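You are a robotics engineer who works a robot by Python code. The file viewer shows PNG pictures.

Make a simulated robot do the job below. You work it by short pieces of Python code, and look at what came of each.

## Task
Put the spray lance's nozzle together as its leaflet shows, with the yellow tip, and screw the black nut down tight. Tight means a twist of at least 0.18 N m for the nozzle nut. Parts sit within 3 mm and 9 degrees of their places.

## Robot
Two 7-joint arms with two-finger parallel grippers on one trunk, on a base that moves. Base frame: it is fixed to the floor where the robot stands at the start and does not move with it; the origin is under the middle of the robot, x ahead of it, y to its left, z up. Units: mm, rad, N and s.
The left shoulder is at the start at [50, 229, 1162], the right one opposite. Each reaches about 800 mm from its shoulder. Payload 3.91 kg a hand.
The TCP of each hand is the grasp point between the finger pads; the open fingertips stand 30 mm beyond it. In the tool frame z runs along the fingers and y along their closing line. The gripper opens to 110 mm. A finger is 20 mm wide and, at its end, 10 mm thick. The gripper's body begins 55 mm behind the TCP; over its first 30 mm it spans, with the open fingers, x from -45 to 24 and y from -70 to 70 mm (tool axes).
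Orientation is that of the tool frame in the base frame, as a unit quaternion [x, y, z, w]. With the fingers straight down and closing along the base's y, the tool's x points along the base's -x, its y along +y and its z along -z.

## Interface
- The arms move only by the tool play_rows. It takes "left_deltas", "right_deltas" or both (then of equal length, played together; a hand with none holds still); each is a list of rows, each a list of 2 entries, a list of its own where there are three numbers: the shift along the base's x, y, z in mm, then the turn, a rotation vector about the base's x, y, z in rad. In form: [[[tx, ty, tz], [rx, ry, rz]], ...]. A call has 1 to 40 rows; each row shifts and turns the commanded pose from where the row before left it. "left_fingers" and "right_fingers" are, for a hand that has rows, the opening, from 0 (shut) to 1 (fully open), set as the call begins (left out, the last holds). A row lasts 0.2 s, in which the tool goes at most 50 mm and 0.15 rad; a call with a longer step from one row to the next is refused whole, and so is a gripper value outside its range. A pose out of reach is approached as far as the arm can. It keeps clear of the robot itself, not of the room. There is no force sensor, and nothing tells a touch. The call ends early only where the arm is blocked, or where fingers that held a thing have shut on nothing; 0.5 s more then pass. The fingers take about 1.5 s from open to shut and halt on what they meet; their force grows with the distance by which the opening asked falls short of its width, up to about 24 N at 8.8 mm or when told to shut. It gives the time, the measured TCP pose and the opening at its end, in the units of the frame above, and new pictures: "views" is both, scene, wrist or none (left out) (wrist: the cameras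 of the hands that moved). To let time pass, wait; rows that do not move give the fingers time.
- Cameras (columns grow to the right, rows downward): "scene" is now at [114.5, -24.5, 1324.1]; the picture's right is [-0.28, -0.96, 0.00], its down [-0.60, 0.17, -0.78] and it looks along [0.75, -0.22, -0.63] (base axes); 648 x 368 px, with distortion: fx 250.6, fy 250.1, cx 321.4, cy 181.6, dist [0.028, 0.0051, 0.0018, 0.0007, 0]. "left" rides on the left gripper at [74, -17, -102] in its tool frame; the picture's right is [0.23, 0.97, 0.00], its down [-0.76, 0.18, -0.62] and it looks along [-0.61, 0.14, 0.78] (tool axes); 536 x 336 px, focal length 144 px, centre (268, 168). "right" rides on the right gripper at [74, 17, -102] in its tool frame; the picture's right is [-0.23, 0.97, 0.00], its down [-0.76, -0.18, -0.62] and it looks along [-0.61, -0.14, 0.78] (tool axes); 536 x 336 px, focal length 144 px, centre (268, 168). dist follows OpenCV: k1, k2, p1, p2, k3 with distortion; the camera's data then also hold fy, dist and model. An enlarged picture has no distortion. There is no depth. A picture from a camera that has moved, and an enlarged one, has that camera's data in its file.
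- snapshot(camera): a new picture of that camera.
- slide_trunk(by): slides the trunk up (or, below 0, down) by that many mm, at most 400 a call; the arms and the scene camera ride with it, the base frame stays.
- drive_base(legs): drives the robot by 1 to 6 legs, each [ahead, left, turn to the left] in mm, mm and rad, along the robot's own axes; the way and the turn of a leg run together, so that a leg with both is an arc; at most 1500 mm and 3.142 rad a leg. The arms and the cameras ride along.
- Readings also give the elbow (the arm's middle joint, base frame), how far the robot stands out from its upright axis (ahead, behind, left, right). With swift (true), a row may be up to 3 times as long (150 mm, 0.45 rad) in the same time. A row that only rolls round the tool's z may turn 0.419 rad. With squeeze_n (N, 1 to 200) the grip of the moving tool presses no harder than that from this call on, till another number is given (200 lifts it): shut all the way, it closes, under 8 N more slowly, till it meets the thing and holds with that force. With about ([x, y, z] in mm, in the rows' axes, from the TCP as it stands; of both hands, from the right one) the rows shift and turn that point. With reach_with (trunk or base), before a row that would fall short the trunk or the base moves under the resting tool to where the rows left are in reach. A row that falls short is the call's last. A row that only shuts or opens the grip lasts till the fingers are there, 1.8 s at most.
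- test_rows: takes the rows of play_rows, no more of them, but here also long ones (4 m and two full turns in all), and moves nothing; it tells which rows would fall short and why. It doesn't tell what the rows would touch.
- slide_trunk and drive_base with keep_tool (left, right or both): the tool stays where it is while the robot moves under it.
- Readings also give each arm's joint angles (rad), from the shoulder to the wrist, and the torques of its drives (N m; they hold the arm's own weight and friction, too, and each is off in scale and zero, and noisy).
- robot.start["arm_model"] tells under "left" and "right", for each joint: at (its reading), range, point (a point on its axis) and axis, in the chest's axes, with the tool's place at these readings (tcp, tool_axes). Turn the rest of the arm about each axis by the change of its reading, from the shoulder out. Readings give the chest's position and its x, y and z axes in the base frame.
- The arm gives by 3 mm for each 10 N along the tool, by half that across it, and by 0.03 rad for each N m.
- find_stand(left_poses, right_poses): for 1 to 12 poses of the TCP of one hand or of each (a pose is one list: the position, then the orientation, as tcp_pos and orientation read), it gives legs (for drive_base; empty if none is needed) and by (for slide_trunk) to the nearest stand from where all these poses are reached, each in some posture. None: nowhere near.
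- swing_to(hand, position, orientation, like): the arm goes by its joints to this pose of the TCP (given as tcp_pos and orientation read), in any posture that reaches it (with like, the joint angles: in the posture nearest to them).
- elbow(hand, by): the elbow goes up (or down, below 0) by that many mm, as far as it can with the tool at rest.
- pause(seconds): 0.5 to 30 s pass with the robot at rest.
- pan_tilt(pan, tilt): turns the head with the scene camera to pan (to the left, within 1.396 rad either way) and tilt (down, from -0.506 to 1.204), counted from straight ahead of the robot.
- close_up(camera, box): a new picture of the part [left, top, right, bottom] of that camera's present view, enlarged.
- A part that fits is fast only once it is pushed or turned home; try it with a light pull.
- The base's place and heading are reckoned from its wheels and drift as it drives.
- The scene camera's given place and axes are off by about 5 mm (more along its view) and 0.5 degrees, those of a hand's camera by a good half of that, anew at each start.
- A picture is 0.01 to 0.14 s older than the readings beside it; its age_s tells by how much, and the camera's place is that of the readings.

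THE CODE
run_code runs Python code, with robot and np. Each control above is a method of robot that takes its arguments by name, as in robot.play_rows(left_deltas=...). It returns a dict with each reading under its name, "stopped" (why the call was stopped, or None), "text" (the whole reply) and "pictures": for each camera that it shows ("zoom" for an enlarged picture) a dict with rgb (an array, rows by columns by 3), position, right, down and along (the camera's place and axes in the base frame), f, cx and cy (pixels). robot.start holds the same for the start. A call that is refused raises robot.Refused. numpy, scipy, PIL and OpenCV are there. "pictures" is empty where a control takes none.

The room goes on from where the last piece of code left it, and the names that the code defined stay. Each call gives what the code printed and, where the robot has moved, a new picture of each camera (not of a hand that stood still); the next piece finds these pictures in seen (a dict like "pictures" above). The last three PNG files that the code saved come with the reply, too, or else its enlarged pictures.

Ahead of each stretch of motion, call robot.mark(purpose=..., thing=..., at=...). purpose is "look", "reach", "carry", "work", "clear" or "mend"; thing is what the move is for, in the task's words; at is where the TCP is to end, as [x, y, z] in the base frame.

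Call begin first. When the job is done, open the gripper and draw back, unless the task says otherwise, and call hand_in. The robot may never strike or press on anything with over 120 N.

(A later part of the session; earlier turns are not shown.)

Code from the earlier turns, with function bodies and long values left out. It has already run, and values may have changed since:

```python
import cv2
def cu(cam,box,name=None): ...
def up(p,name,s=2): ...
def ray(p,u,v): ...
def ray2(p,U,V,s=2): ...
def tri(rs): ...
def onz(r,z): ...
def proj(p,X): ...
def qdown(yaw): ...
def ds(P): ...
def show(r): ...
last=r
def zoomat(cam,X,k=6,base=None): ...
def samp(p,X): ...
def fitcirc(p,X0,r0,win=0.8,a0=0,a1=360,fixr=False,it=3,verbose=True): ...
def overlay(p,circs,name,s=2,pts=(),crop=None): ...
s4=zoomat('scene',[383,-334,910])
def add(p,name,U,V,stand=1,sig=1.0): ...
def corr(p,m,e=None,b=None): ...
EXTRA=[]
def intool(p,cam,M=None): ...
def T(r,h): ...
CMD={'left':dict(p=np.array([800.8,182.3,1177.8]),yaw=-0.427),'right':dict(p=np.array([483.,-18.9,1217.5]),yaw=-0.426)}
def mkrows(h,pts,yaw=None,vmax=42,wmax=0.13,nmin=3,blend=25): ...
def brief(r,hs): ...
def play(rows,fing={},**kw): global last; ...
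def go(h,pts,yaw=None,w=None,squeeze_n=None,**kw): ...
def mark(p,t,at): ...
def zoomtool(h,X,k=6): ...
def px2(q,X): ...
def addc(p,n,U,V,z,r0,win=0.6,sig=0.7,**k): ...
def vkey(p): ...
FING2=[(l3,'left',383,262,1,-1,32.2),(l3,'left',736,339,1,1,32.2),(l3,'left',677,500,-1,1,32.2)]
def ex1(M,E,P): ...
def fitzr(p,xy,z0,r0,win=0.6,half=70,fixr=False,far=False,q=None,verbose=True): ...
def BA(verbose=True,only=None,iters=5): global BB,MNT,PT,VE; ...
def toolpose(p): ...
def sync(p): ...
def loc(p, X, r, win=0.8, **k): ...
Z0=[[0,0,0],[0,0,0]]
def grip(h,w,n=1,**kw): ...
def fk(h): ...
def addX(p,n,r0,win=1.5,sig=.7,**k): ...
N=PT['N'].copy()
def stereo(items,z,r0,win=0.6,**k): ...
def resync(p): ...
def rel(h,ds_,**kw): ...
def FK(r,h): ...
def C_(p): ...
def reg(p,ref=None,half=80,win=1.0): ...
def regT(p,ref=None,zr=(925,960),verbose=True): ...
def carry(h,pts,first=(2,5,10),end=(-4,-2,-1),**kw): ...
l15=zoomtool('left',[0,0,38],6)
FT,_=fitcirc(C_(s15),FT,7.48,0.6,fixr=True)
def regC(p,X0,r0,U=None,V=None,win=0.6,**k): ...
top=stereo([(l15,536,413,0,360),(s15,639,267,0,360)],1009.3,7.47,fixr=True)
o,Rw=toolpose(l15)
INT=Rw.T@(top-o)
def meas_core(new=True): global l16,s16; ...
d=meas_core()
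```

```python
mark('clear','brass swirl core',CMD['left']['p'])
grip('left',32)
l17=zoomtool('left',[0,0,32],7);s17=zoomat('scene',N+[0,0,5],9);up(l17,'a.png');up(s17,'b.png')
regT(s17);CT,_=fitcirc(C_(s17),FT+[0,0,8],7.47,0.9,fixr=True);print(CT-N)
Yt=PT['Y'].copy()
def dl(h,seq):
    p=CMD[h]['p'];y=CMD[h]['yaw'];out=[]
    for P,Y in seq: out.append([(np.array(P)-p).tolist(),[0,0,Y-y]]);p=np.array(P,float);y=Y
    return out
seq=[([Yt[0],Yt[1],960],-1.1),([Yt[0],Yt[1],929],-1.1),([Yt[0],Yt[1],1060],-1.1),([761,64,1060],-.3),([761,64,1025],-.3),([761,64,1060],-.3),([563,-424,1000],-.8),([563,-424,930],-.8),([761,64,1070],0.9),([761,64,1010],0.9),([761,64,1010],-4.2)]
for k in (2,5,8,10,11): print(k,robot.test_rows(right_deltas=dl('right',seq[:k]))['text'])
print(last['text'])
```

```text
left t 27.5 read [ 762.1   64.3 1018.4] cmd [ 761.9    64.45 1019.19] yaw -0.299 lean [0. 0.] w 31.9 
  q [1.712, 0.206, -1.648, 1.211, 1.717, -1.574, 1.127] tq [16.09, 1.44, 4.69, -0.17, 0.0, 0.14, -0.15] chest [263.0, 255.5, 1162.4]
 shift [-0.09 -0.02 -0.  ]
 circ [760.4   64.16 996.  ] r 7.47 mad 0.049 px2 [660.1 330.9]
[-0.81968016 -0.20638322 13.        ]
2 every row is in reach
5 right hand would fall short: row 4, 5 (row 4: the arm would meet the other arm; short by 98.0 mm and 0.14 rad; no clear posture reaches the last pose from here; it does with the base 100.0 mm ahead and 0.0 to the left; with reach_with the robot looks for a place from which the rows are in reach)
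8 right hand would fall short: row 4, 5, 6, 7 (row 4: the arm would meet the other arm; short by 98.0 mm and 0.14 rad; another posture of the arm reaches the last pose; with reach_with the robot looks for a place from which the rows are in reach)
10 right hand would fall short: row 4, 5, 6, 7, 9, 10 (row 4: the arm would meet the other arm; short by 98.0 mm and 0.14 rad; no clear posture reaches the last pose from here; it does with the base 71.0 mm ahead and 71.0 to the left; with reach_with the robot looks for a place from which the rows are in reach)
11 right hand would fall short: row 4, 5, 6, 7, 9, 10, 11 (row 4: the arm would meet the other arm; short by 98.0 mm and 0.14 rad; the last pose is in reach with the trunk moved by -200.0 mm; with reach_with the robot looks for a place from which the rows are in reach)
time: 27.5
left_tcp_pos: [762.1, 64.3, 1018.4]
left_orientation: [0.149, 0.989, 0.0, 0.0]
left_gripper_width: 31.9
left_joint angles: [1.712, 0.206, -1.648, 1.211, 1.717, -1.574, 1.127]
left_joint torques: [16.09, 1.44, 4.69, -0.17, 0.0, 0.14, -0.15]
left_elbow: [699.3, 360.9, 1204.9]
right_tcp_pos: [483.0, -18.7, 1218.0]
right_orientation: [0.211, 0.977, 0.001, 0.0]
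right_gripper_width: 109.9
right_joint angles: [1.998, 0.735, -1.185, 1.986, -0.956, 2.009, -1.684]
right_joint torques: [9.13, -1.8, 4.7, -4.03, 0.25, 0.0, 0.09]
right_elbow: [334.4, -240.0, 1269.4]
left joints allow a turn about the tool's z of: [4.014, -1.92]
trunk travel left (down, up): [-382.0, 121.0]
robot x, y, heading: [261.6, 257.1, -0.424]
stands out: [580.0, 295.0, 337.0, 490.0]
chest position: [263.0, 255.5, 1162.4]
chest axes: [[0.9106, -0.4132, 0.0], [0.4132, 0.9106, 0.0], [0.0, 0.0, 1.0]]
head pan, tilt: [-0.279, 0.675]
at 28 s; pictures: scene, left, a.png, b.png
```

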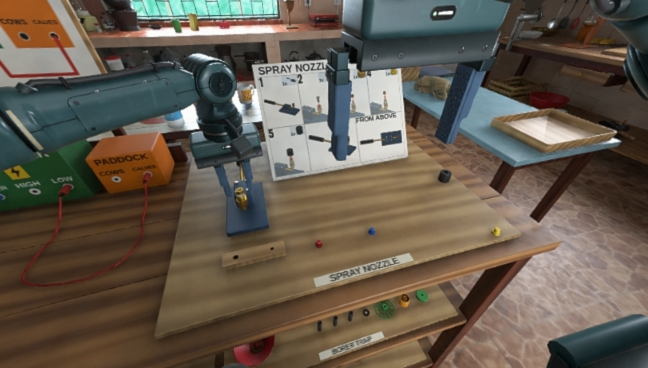

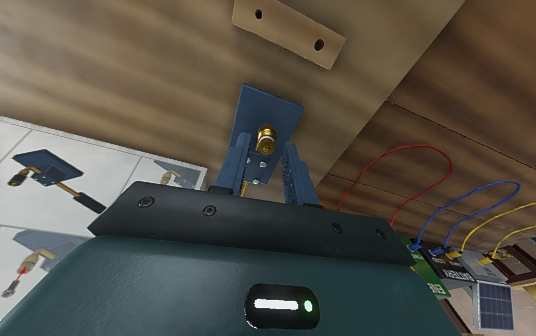

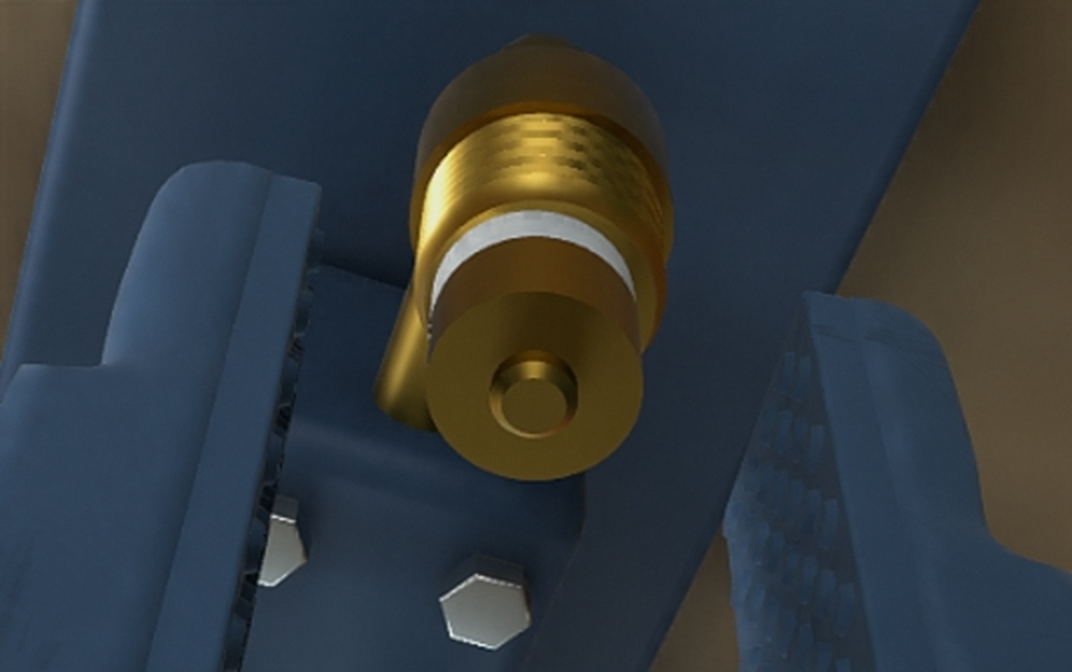

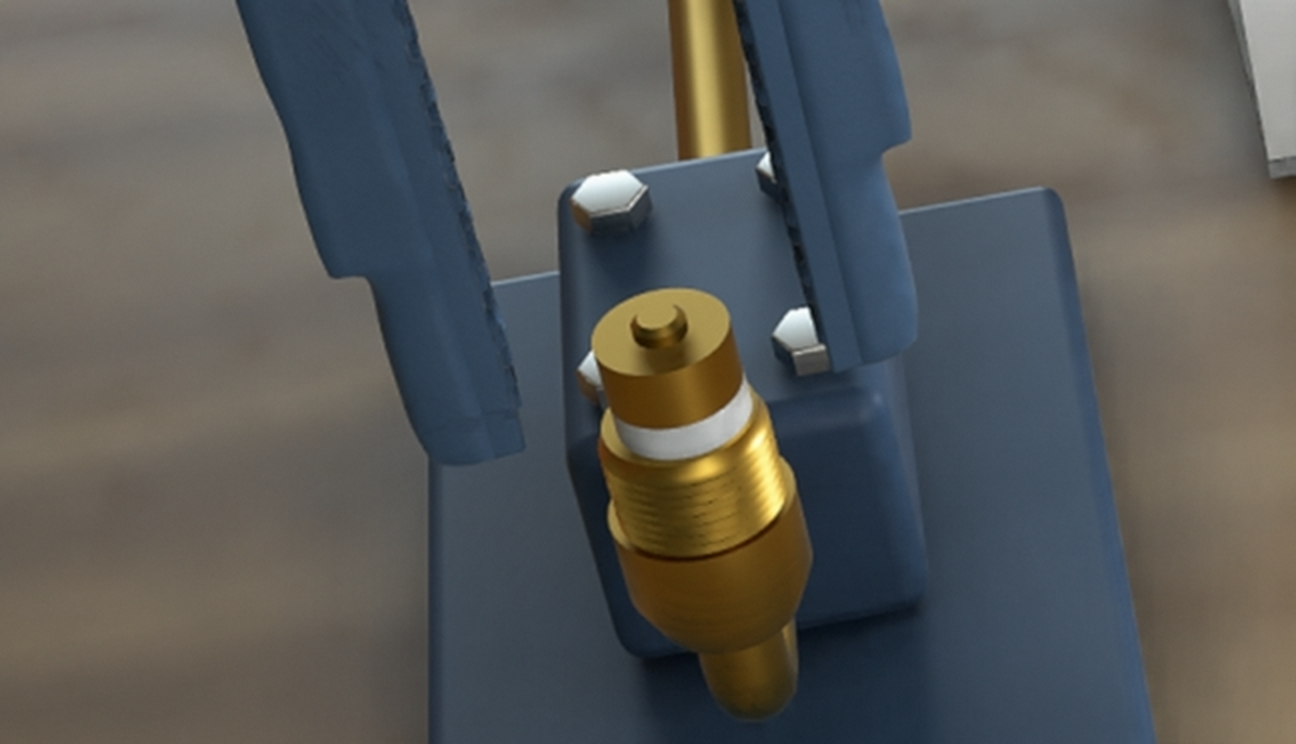

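```python
p=CMD['left']['p'].copy()
rl=mkrows('left',[[p[0],p[1],1075],[758,326,1086]],blend=35,vmax=40)
rr=mkrows('right',[[Yt[0],Yt[1],1010],[Yt[0],Yt[1],962]],-1.15,blend=45,vmax=44)+[[[0,0,z],[0,0,0]] for z in (-4,-2)]
t=robot.test_rows(left_deltas=rl+[Z0]*(len(rr)-len(rl)),right_deltas=rr)['text'];print(t)
if t.startswith('every'):
    mark('reach','yellow tip',[Yt[0],Yt[1],929])
    play({'left':rl,'right':rr},{'right':28})
    r5=zoomtool('right',[0,0,40],5);up(r5,'a.png');s18=zoomat('scene',Yt+[0,0,8],8);up(s18,'b.png');l18=zoomat('left',N+[0,0,8],6);up(l18,'c.png')
    for k in (5,8,10,11): print(k,robot.test_rows(right_deltas=dl('right',seq[:k]))['text'])
```

```text
every row is in reach
left t 30.9 read [ 757.5  326.9 1085.1] cmd [ 758.  326. 1086.] yaw -0.299 lean [0. 0.] w 31.9 
  q [1.855, 1.026, -1.557, 1.89, 1.796, -1.766, 1.016] tq [10.99, -1.75, 4.7, -0.21, 0.01, 0.1, -0.14] chest [263.0, 255.5, 1161.8]
right t 30.9 read [ 393.6 -336.5  956.7] cmd [ 394.83 -335.6   956.  ] yaw -1.153 lean [-0.004  0.001] w 27.5 
  q [1.623, 1.571, -1.67, 1.817, -1.583, 1.525, -2.169] tq [5.6, -1.76, 6.42, -0.98, 0.16, -0.01, 0.1] chest [263.0, 255.5, 1161.8]
5 every row is in reach
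8 every row is in reach
10 right hand would fall short: row 9, 10 (row 9: joint 7 at its end (1 is at the shoulder); short by 194.0 mm and 0.593 rad; another posture of the arm reaches the last pose; with reach_with the robot looks for a place from which the rows are in reach)
11 right hand would fall short: row 9, 10, 11 (row 9: joint 7 at its end (1 is at the shoulder); short by 194.0 mm and 0.593 rad; another posture of the arm reaches the last pose; with reach_with the robot looks for a place from which the rows are in reach)
at 31 s; pictures: scene, right, left, a.png, b.png, c.png
```

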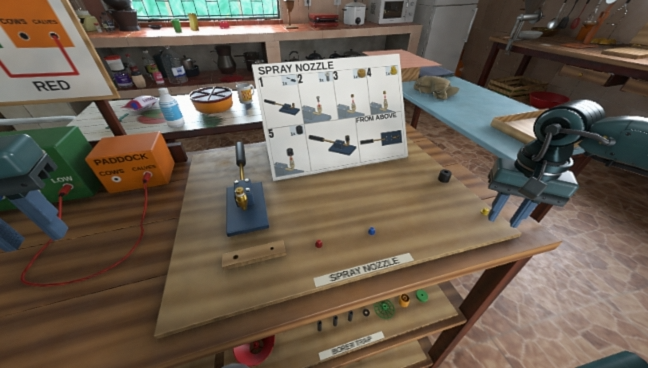

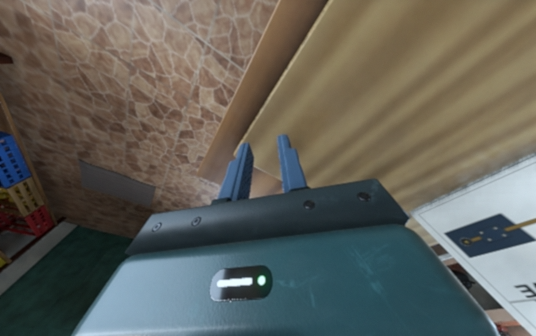

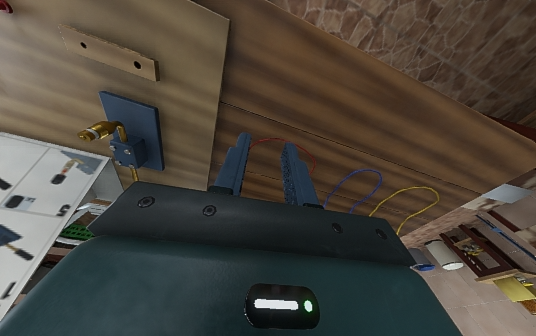

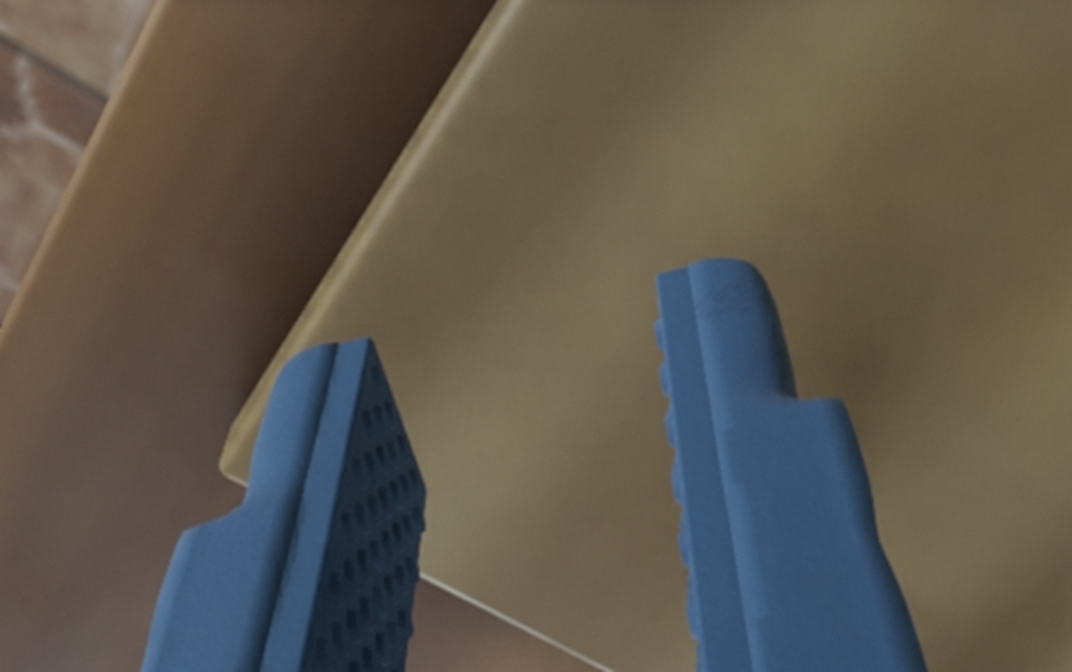

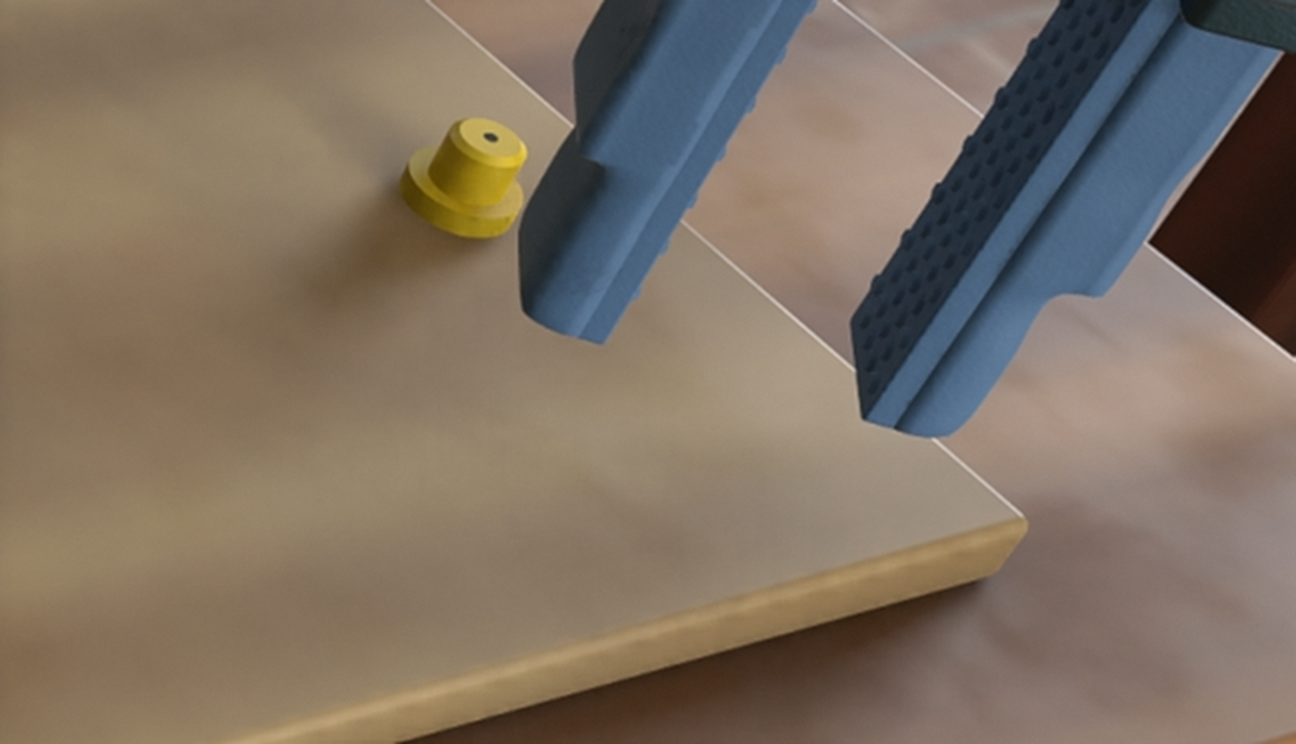

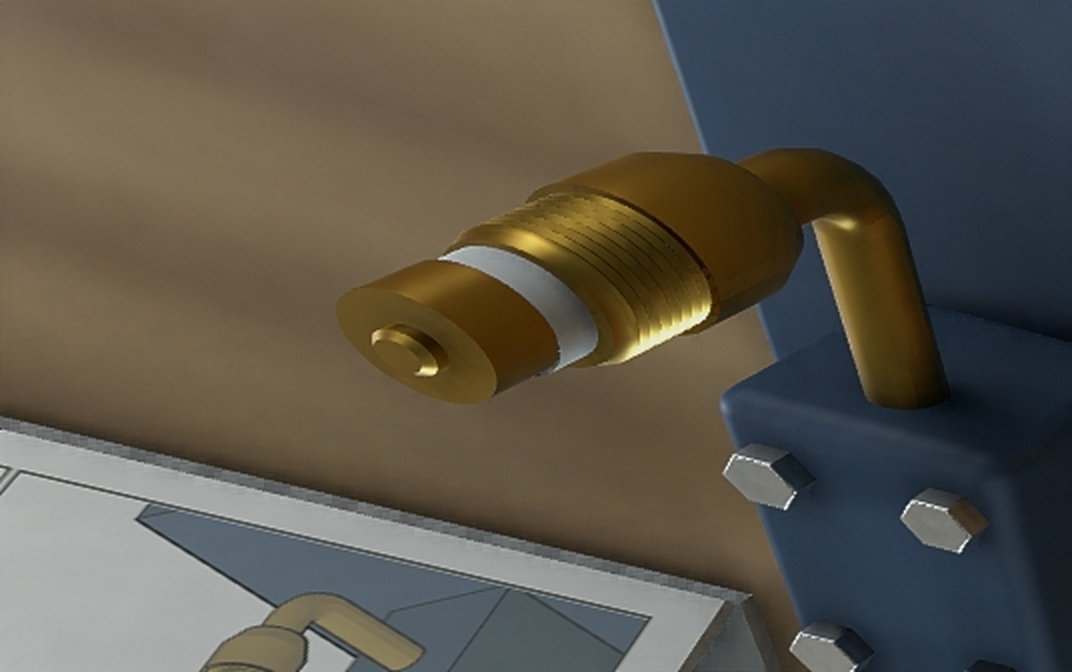

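```python
print(last['text'])
q=C_(s18);Y2=onz(ray2(q,490.5,137.5),Yt[2]);print('tip now',Y2,Y2-Yt)
print('corner',onz(ray2(q,1027,521),894.7),onz(ray2(C_(s4),885,419),894.7))
z=cu('scene',[245,48,425,185]);up(z,'a.png')
s19=zoomat('scene',PT['nut']-[0,0,10],8);up(s19,'b.png');print(px2(C_(s19),PT['nut']))
r6=zoomat('right',Y2,4);overlay(C_(r6),[(Y2,4),(Y2-[0,0,13],7.5)],'c.png');
```

```text
time: 30.9
left_tcp_pos: [757.5, 326.9, 1085.1]
left_orientation: [0.149, 0.989, 0.0, 0.0]
left_gripper_width: 31.9
left_joint angles: [1.855, 1.026, -1.557, 1.89, 1.796, -1.766, 1.016]
left_joint torques: [10.99, -1.75, 4.7, -0.21, 0.01, 0.1, -0.14]
left_elbow: [663.9, 603.0, 1210.4]
right_tcp_pos: [393.6, -336.5, 956.7]
right_orientation: [0.545, 0.838, -0.001, -0.002]
right_gripper_width: 27.5
right_joint angles: [1.623, 1.571, -1.67, 1.817, -1.583, 1.525, -2.169]
right_joint torques: [5.6, -1.76, 6.42, -0.98, 0.16, -0.01, 0.1]
right_elbow: [106.1, -265.3, 1160.5]
left joints allow a turn about the tool's z of: [4.014, -1.92]
right joints allow a turn about the tool's z of: [5.061, -0.698]
trunk travel left (down, up): [-382.0, 121.0]
robot x, y, heading: [261.6, 257.1, -0.424]
stands out: [469.0, 295.0, 546.0, 593.0]
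chest position: [263.0, 255.5, 1161.8]
chest axes: [[0.9106, -0.4132, 0.0], [0.4132, 0.9106, 0.0], [0.0, 0.0, 1.0]]
head pan, tilt: [-0.279, 0.675]
tip now [ 436.47862559 -377.93919373  907.70068777] [ 41.64862462 -42.34176116   0.        ]
corner [ 359.95169193 -375.66326289  894.7       ] [ 359.71874733 -375.78647591  894.7       ]
[708.74759634 350.25791002]
at 31 s; pictures: a.png, b.png, c.png
```

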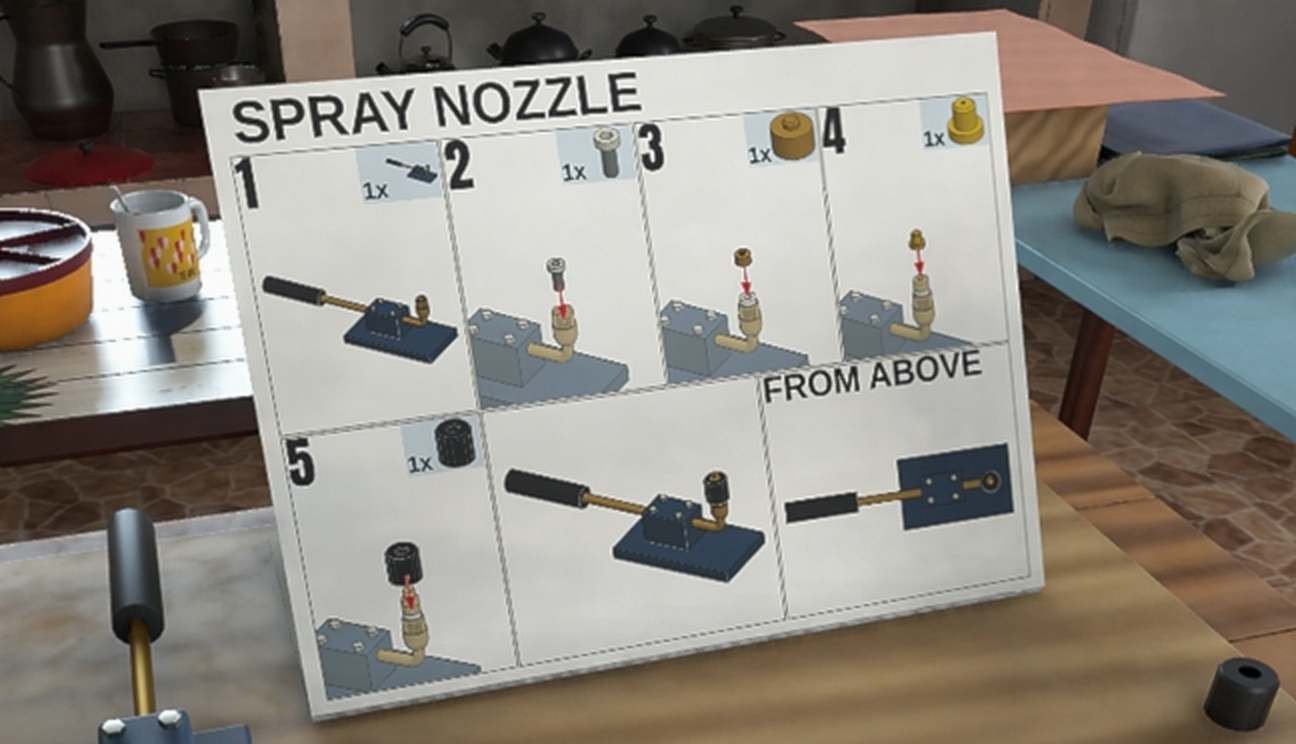

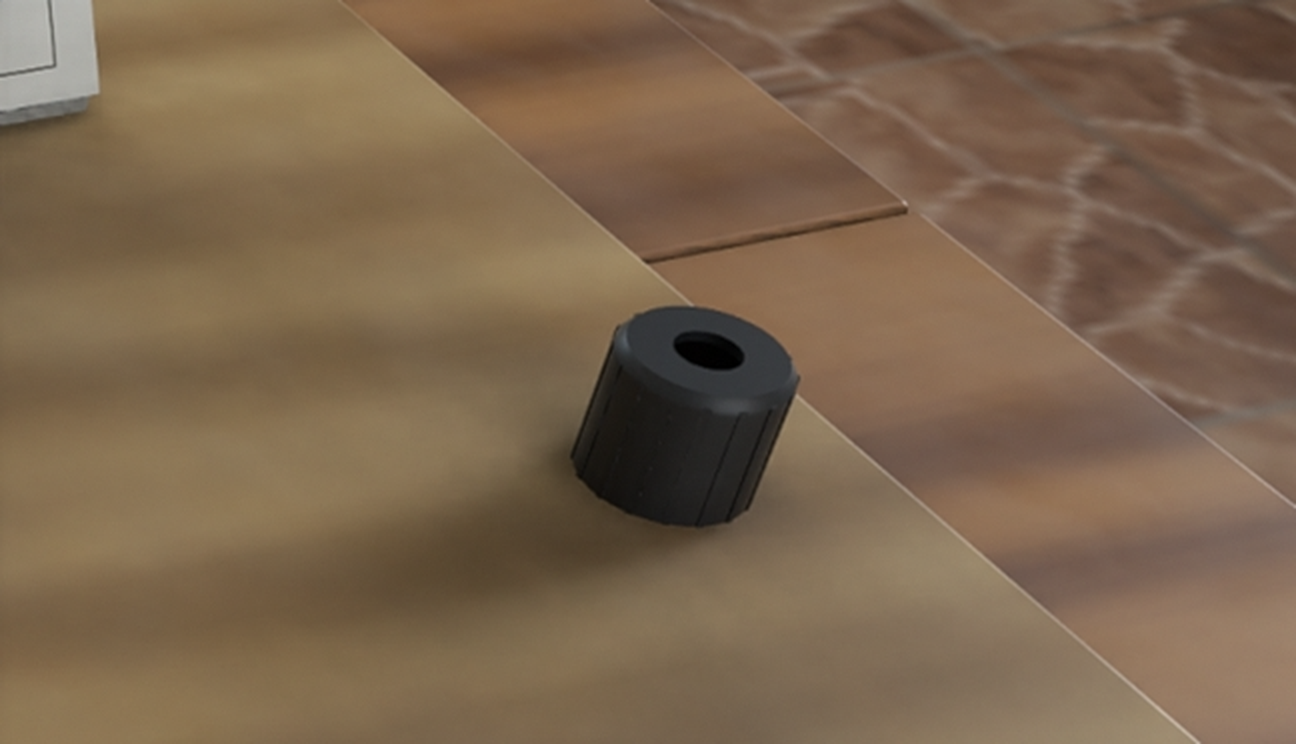

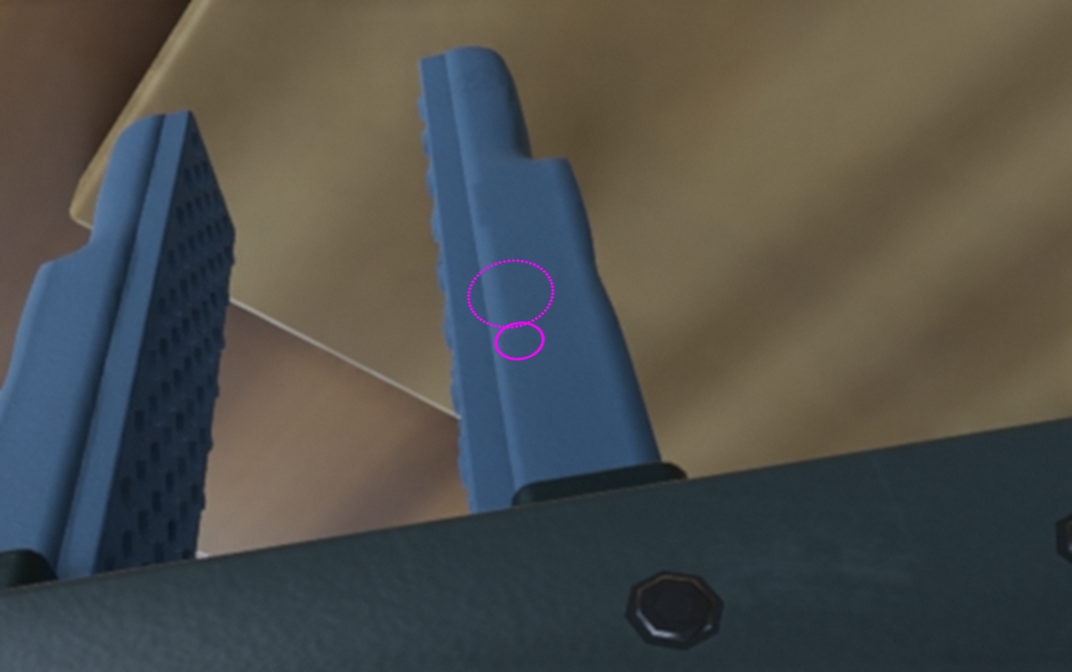

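```python
FING2+=[(r5,'right',371,337,1,-1,28),(r5,'right',426,487,-1,-1,28),(r5,'right',655,273,1,1,28)]
for p,n,u,v in ((r5,'ga',655,273),(r5,'gb',371,337),(r5,'gc',426,487),(s18,'ga',604,345),(s18,'gb',863,419),(s18,'gc',850,320)): add(p,n,u,v,1,2.5)
resync(r5)
mark('reach','yellow tip',[Y2[0],Y2[1],929])
go('right',[[Y2[0],Y2[1],954],[Y2[0],Y2[1],944]],vmax=18,blend=20);print('fk',fk('right'))
r7=zoomtool('right',[0,0,35],6);up(r7,'a.png');s20=zoomat('scene',Y2+[0,0,5],8);up(s20,'b.png')
```

```text
sync [ 0.81 -0.39  0.57] lean [-0.0015  0.0001]
right t 32.5 read [ 436.8 -377.7  943.4] cmd [ 436.48 -377.94  944.  ] yaw -1.153 lean [-0.004  0.001] w 27.5 
  q [1.576, 1.4, -1.665, 1.553, -1.567, 1.485, -2.264] tq [7.78, -0.58, 6.24, -0.51, 0.16, -0.05, 0.1] chest [263.0, 255.5, 1161.8]
fk [ 437.15 -376.51  943.28]
at 32 s; pictures: scene, right, a.png, b.png
```

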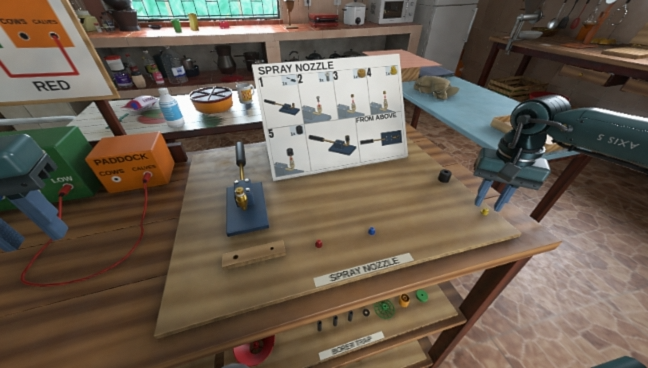

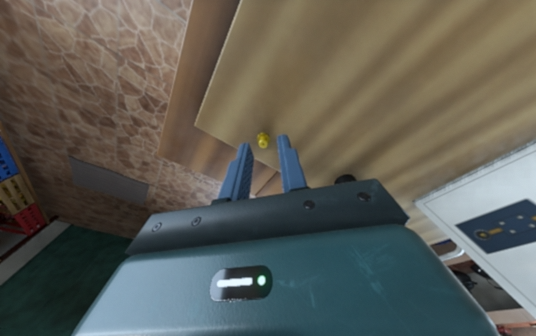

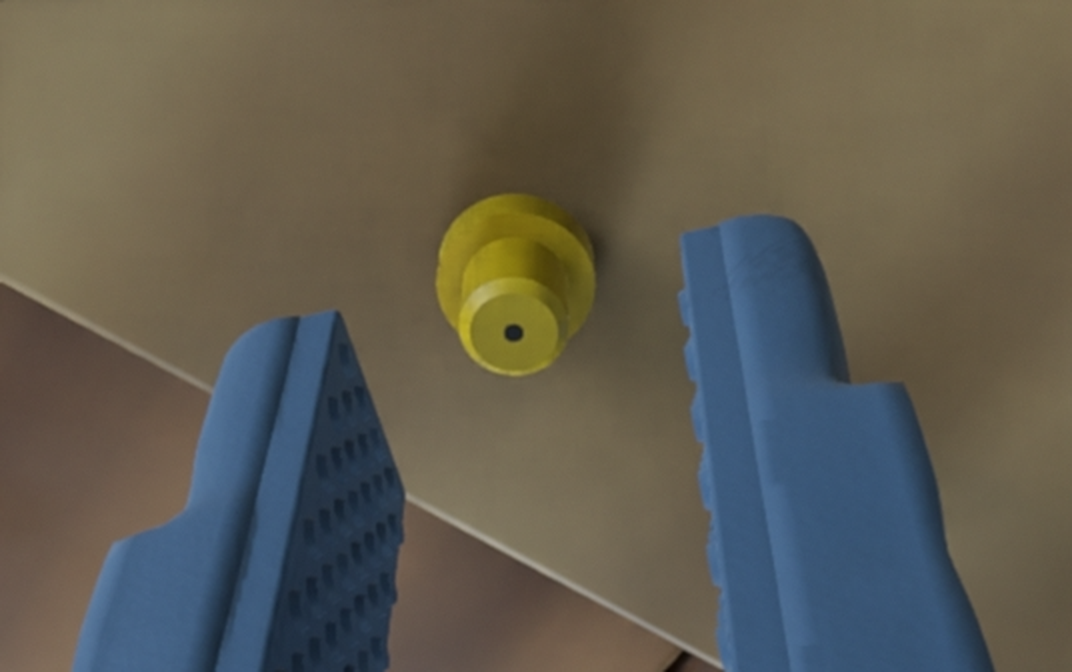

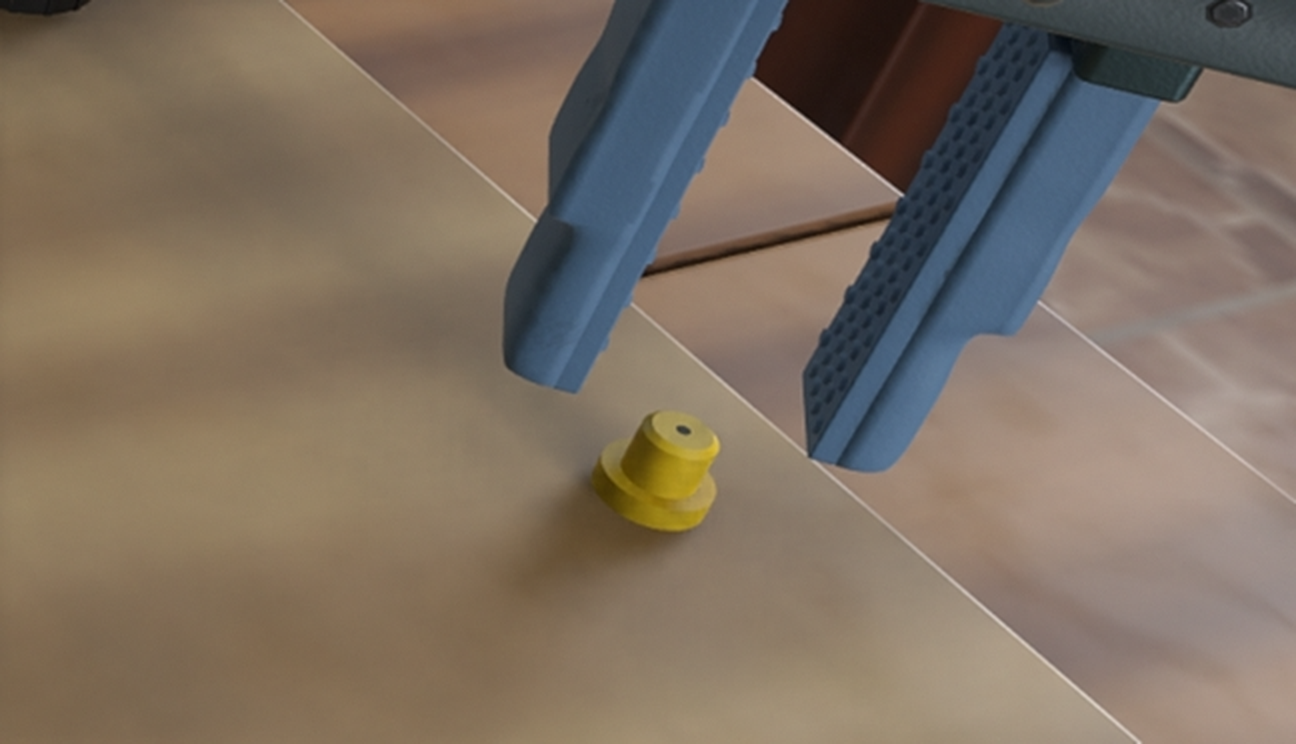

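```python
add(r7,'Y2',513.5,333);add(s20,'Y2',683.3,430);add(s18,'Y2',490.5,137.5)
for p,n,u,v in ((r7,'ha',680,234),(r7,'hb',337,309),(r7,'hc',405,490),(s20,'ha',578,393),(s20,'hb',810,458),(s20,'hc',803,371)): add(p,n,u,v,1,2.5)
EXTRA[:]=[ex1,lambda M,E,P:[(P['Y2'][2]-P['Y'][2])/.1]]
oldN=PT['N'].copy()
BA(only=['N','Y2','nut','fing','ha','hb','hc'])
dN=PT['N']-oldN;N=N+dN;FT=FT+dN;CT=CT+dN;print('dN',dN)
o,Rw=toolpose(r7);print('tcp',o,'tip in tool',Rw.T@(PT['Y2']-o),[Rw.T@(PT[k]-o) for k in ('ha','hb','hc')])
for Y in loc(r7,PT['Y2'],4.0,0.4): print(Rw.T@(Y-o))
cs=[fitzr(r7,PT['Y2'][:2],PT['Y2'][2]+dz,r,half=85) for dz,r in ((0,4),(-1,5),(-9,5),(-9,7.5),(-13,7.5))]
```

```text
chi2 59.2 dof 165 base [ 3.  -2.   5.2]
scene [ 1.9 -0.6  0.7  2.  -9.  -5.7] [0.8 1.3 1.  1.9 1.3 0.9]
left [ 1.1 -1.   6.5  0.8  1.3 -3.1] [0.3 0.8 1.  2.3 2.1 1.1]
right [ 2.7 -0.6 -0.4  1.8  0.4  6.9] [0.3 0.8 1.  2.2 1.6 1.2]
N [761.28  64.3  982.47] [0.6  0.41 1.42]
Y2 [ 435.88 -377.75  907.2 ] [0.52 0.95 1.46]
ha [ 446.98 -361.    916.86] [0.54 0.96 1.59]
hb [ 420.34 -373.03  916.63] [0.55 1.08 1.63]
hc [ 428.26 -389.49  917.46] [0.55 1.36 1.77]
nut [ 562.64 -424.25  920.22] [0.67 1.11 1.63]
fing [ 9.74 55.87 28.66] [0.08 0.14 1.21]
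dN [ 0.06629484 -0.07028029 -0.53780669]
tcp [ 437.92583895 -376.49224541  944.09276642] tip in tool [-0.33190181 -2.25037276 36.90313287] [array([10.44418461, 14.67357481, 27.18105575]), array([ 10.31884764, -14.55107169,  27.51838594]), array([ -7.94060481, -14.03317144,  26.67418188])]
 circ [ 435.88 -377.69  907.2 ] r 3.99 mad 0.019 px2 [513.6 332.4]
[-0.27136144 -2.2314416  36.90308949]
[-0.51211071 -2.30360656 37.35509539]
 z 907.09 r 3.99 mad 0.020
 z 906.09 r 5.04 mad 0.021
 z 898.13 r 5.01 mad 0.037
 z 898.29 r 7.55 mad 0.040
 z 894.20 r 7.53 mad 0.043
at 32 s; pictures: none, as the robot has not moved
```

```python
o,Rw=resync(r7);Y2=PT['Y2'].copy();d=Y2-o
rel('right',[[d[0]*.4,d[1]*.4,-2.5],[d[0]*.4,d[1]*.4,-5],[0,0,-4.5],[0,0,-2.2],[0,0,-1]])
r8=zoomtool('right',[0,0,25],6);o,Rw=toolpose(r8)
def dot(p,X,rad=28):
    # centre of the tip's dark orifice
    u,v=proj(C_(p),X);g=cv2.GaussianBlur(p['rgb'].astype(np.float32),(0,0),1.0);y=g[...,0]+g[...,1]-2*g[...,2]
    sc=np.linalg.norm(proj(C_(p),X+np.array(p['right']))-[u,v])
    resp=cv2.GaussianBlur(y,(0,0),1.6*sc)-cv2.GaussianBlur(y,(0,0),.5*sc)
    yy,xx=np.mgrid[:y.shape[0],:y.shape[1]];resp[np.hypot(xx-u,yy-v)>2.8*sc]=-1e9
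    j,i=np.unravel_index(resp.argmax(),resp.shape);w=(resp-resp.max()*.5).clip(0)*(np.hypot(xx-i,yy-j)<1.2*sc)
    return ((w*xx).sum()/w.sum()+.5)*2-.5,((w*yy).sum()/w.sum()+.5)*2-.5
U,V=dot(r8,Y2);Y=onz(ray2(C_(r8),U,V),Y2[2]);d=Rw.T@(Y-o);print(U,V,'in tool',d)
up(r8,'c.png')
if abs(d[1])<1.3 and abs(d[0])<2 and 20.5<d[2]<23.3:
    e=Rw@[0,d[1]*.6,0]
    play({'right':[[[e[0],e[1],0],[0,0,0]]]+[Z0]*2},{'right':0},squeeze_n=12);print('fk',fk('right'))
r9=zoomtool('right',[0,0,25],7);up(r9,'a.png');s21=zoomat('scene',Y2,8);up(s21,'b.png')
```

```text
sync [1.45 1.45 0.09] lean [-0.0033 -0.0011]
right t 33.9 read [ 435.6 -378.6  929.2] cmd [ 436.29 -377.5   928.89] yaw -1.153 lean [-0.004  0.001] w 27.5 
  q [1.546, 1.4, -1.677, 1.548, -1.573, 1.442, -2.267] tq [7.28, -0.91, 6.48, -0.67, 0.2, 0.04, 0.12] chest [263.0, 255.5, 1161.8]
fk [ 436.18 -377.84  929.19]
536.3637338244334 355.30437860087403 in tool [-0.41284329 -0.09729371 22.73293474]
right t 35.4 read [ 435.5 -378.8  929.3] cmd [ 436.24 -377.52  928.89] yaw -1.153 lean [-0.004  0.001] w 9.0 
  q [1.545, 1.4, -1.676, 1.548, -1.573, 1.442, -2.269] tq [7.63, -0.6, 6.22, -0.98, 0.26, 0.01, 0.05] chest [263.0, 255.5, 1161.8]
fk [ 436.19 -377.8   929.14]
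at 35 s; pictures: scene, right, c.png, a.png, b.png
```

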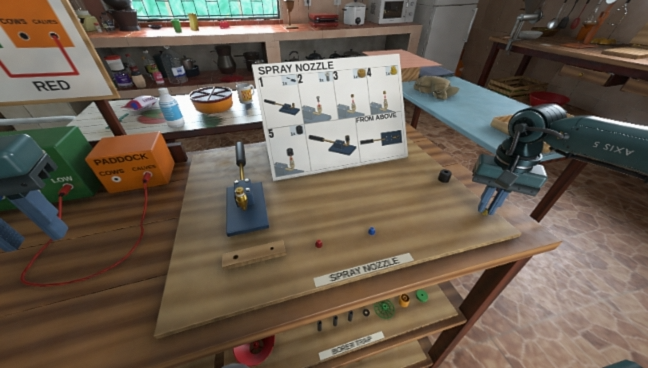

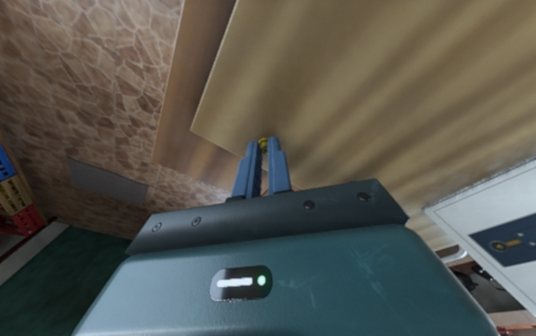

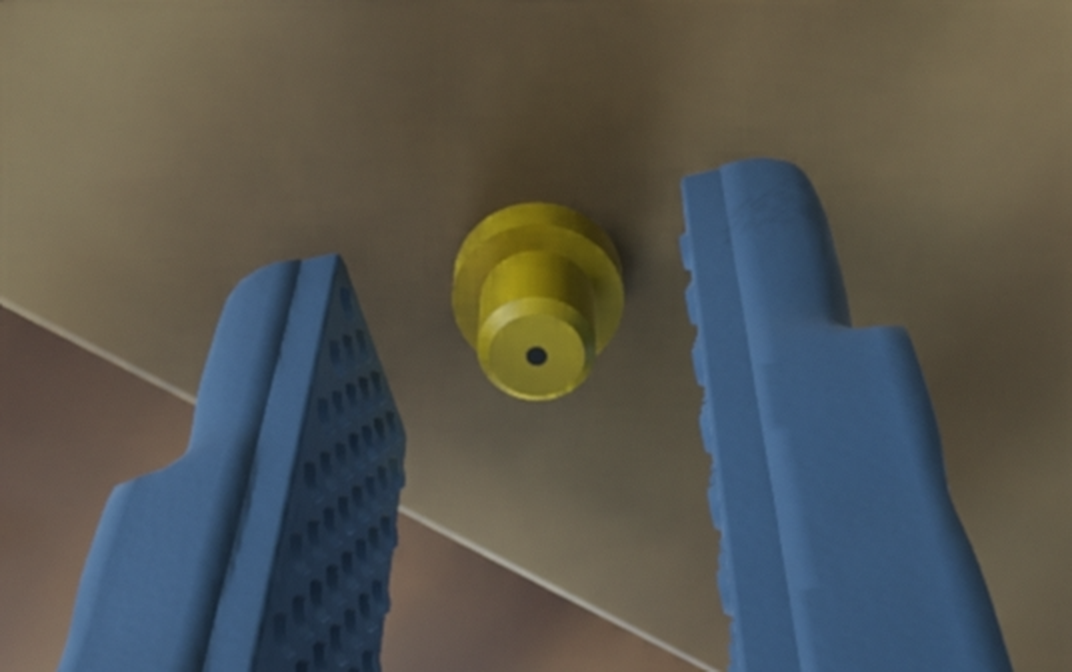

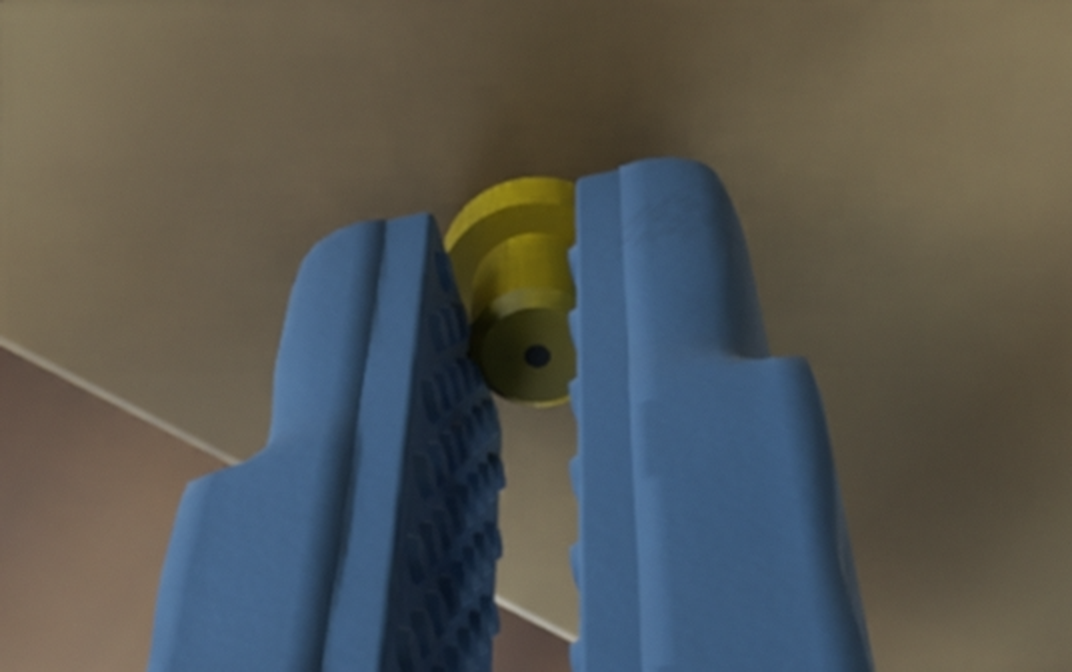

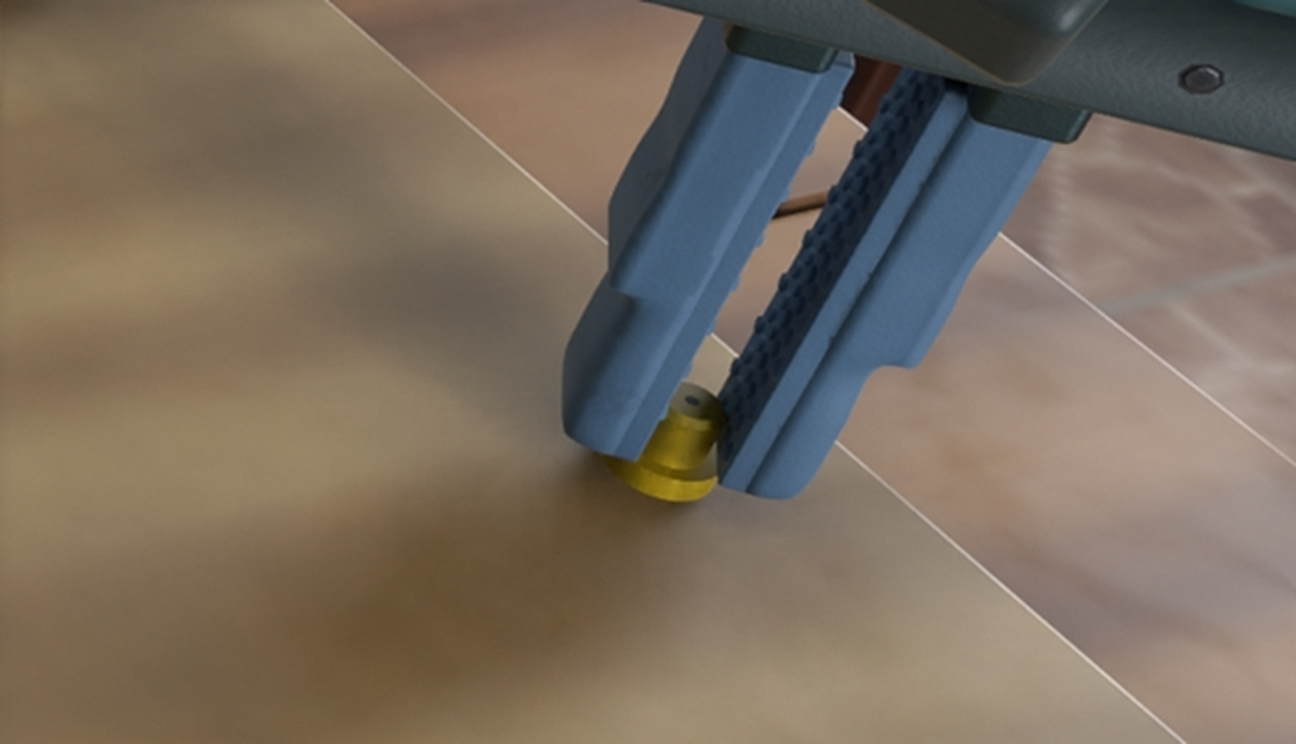

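```python
tgt=[CT[0]-.4,CT[1],1041]
p=CMD['right']['p'].copy()
rows=carry('right',[[p[0]+10,p[1]+15,1020],[tgt[0]-70,tgt[1]-100,1070],[tgt[0],tgt[1],1070],tgt],first=(3,9),yaw=-0.33,vmax=44,blend=50)
t=robot.test_rows(right_deltas=rows)['text'];print(t,len(rows))
if t.startswith('every'):
    mark('carry','yellow tip',[tgt[0],tgt[1],1031])
    play({'right':rows});print('fk',fk('right'))
    r10=zoomtool('right',[0,0,38],6);up(r10,'a.png');s22=zoomat('scene',N+[0,0,10],8);up(s22,'b.png');l19=zoomat('left',N+[0,0,14],6);up(l19,'c.png')
    print(last['text'])
```

```text
every row is in reach 22
right t 40.1 read [ 757.3   60.7 1041.2] cmd [ 760.06   64.09 1041.  ] yaw -0.332 lean [-0.001 -0.004] w 9.0 
  q [1.723, 0.03, -1.588, 1.045, -1.436, 1.637, -2.217] tq [13.92, 0.32, 5.38, -1.31, 0.14, -0.03, 0.05] chest [263.0, 255.5, 1162.1]
fk [ 758.43   60.86 1041.29]
time: 40.1
left_tcp_pos: [757.4, 326.8, 1085.1]
left_orientation: [0.149, 0.989, 0.0, 0.0]
left_gripper_width: 31.9
left_joint angles: [1.878, 1.026, -1.587, 1.89, 1.803, -1.754, 1.012]
left_joint torques: [11.02, -0.85, 5.2, -0.24, -0.02, 0.08, -0.15]
left_elbow: [664.6, 604.8, 1214.1]
right_tcp_pos: [757.3, 60.7, 1041.2]
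right_orientation: [0.165, 0.986, -0.002, 0.0]
right_gripper_width: 9.0
right_joint angles: [1.723, 0.03, -1.588, 1.045, -1.436, 1.637, -2.217]
right_joint torques: [13.92, 0.32, 5.38, -1.31, 0.14, -0.03, 0.05]
right_elbow: [500.0, -89.6, 1212.3]
right joints allow a turn about the tool's z of: [5.236, -0.698]
trunk travel left (down, up): [-382.0, 121.0]
robot x, y, heading: [261.6, 257.1, -0.424]
stands out: [578.0, 295.0, 546.0, 295.0]
chest position: [263.0, 255.5, 1162.1]
chest axes: [[0.9106, -0.4132, 0.0], [0.4132, 0.9106, 0.0001], [0.0, 0.0, 1.0]]
head pan, tilt: [-0.279, 0.675]
at 40 s; pictures: scene, right, a.png, b.png, c.png
```

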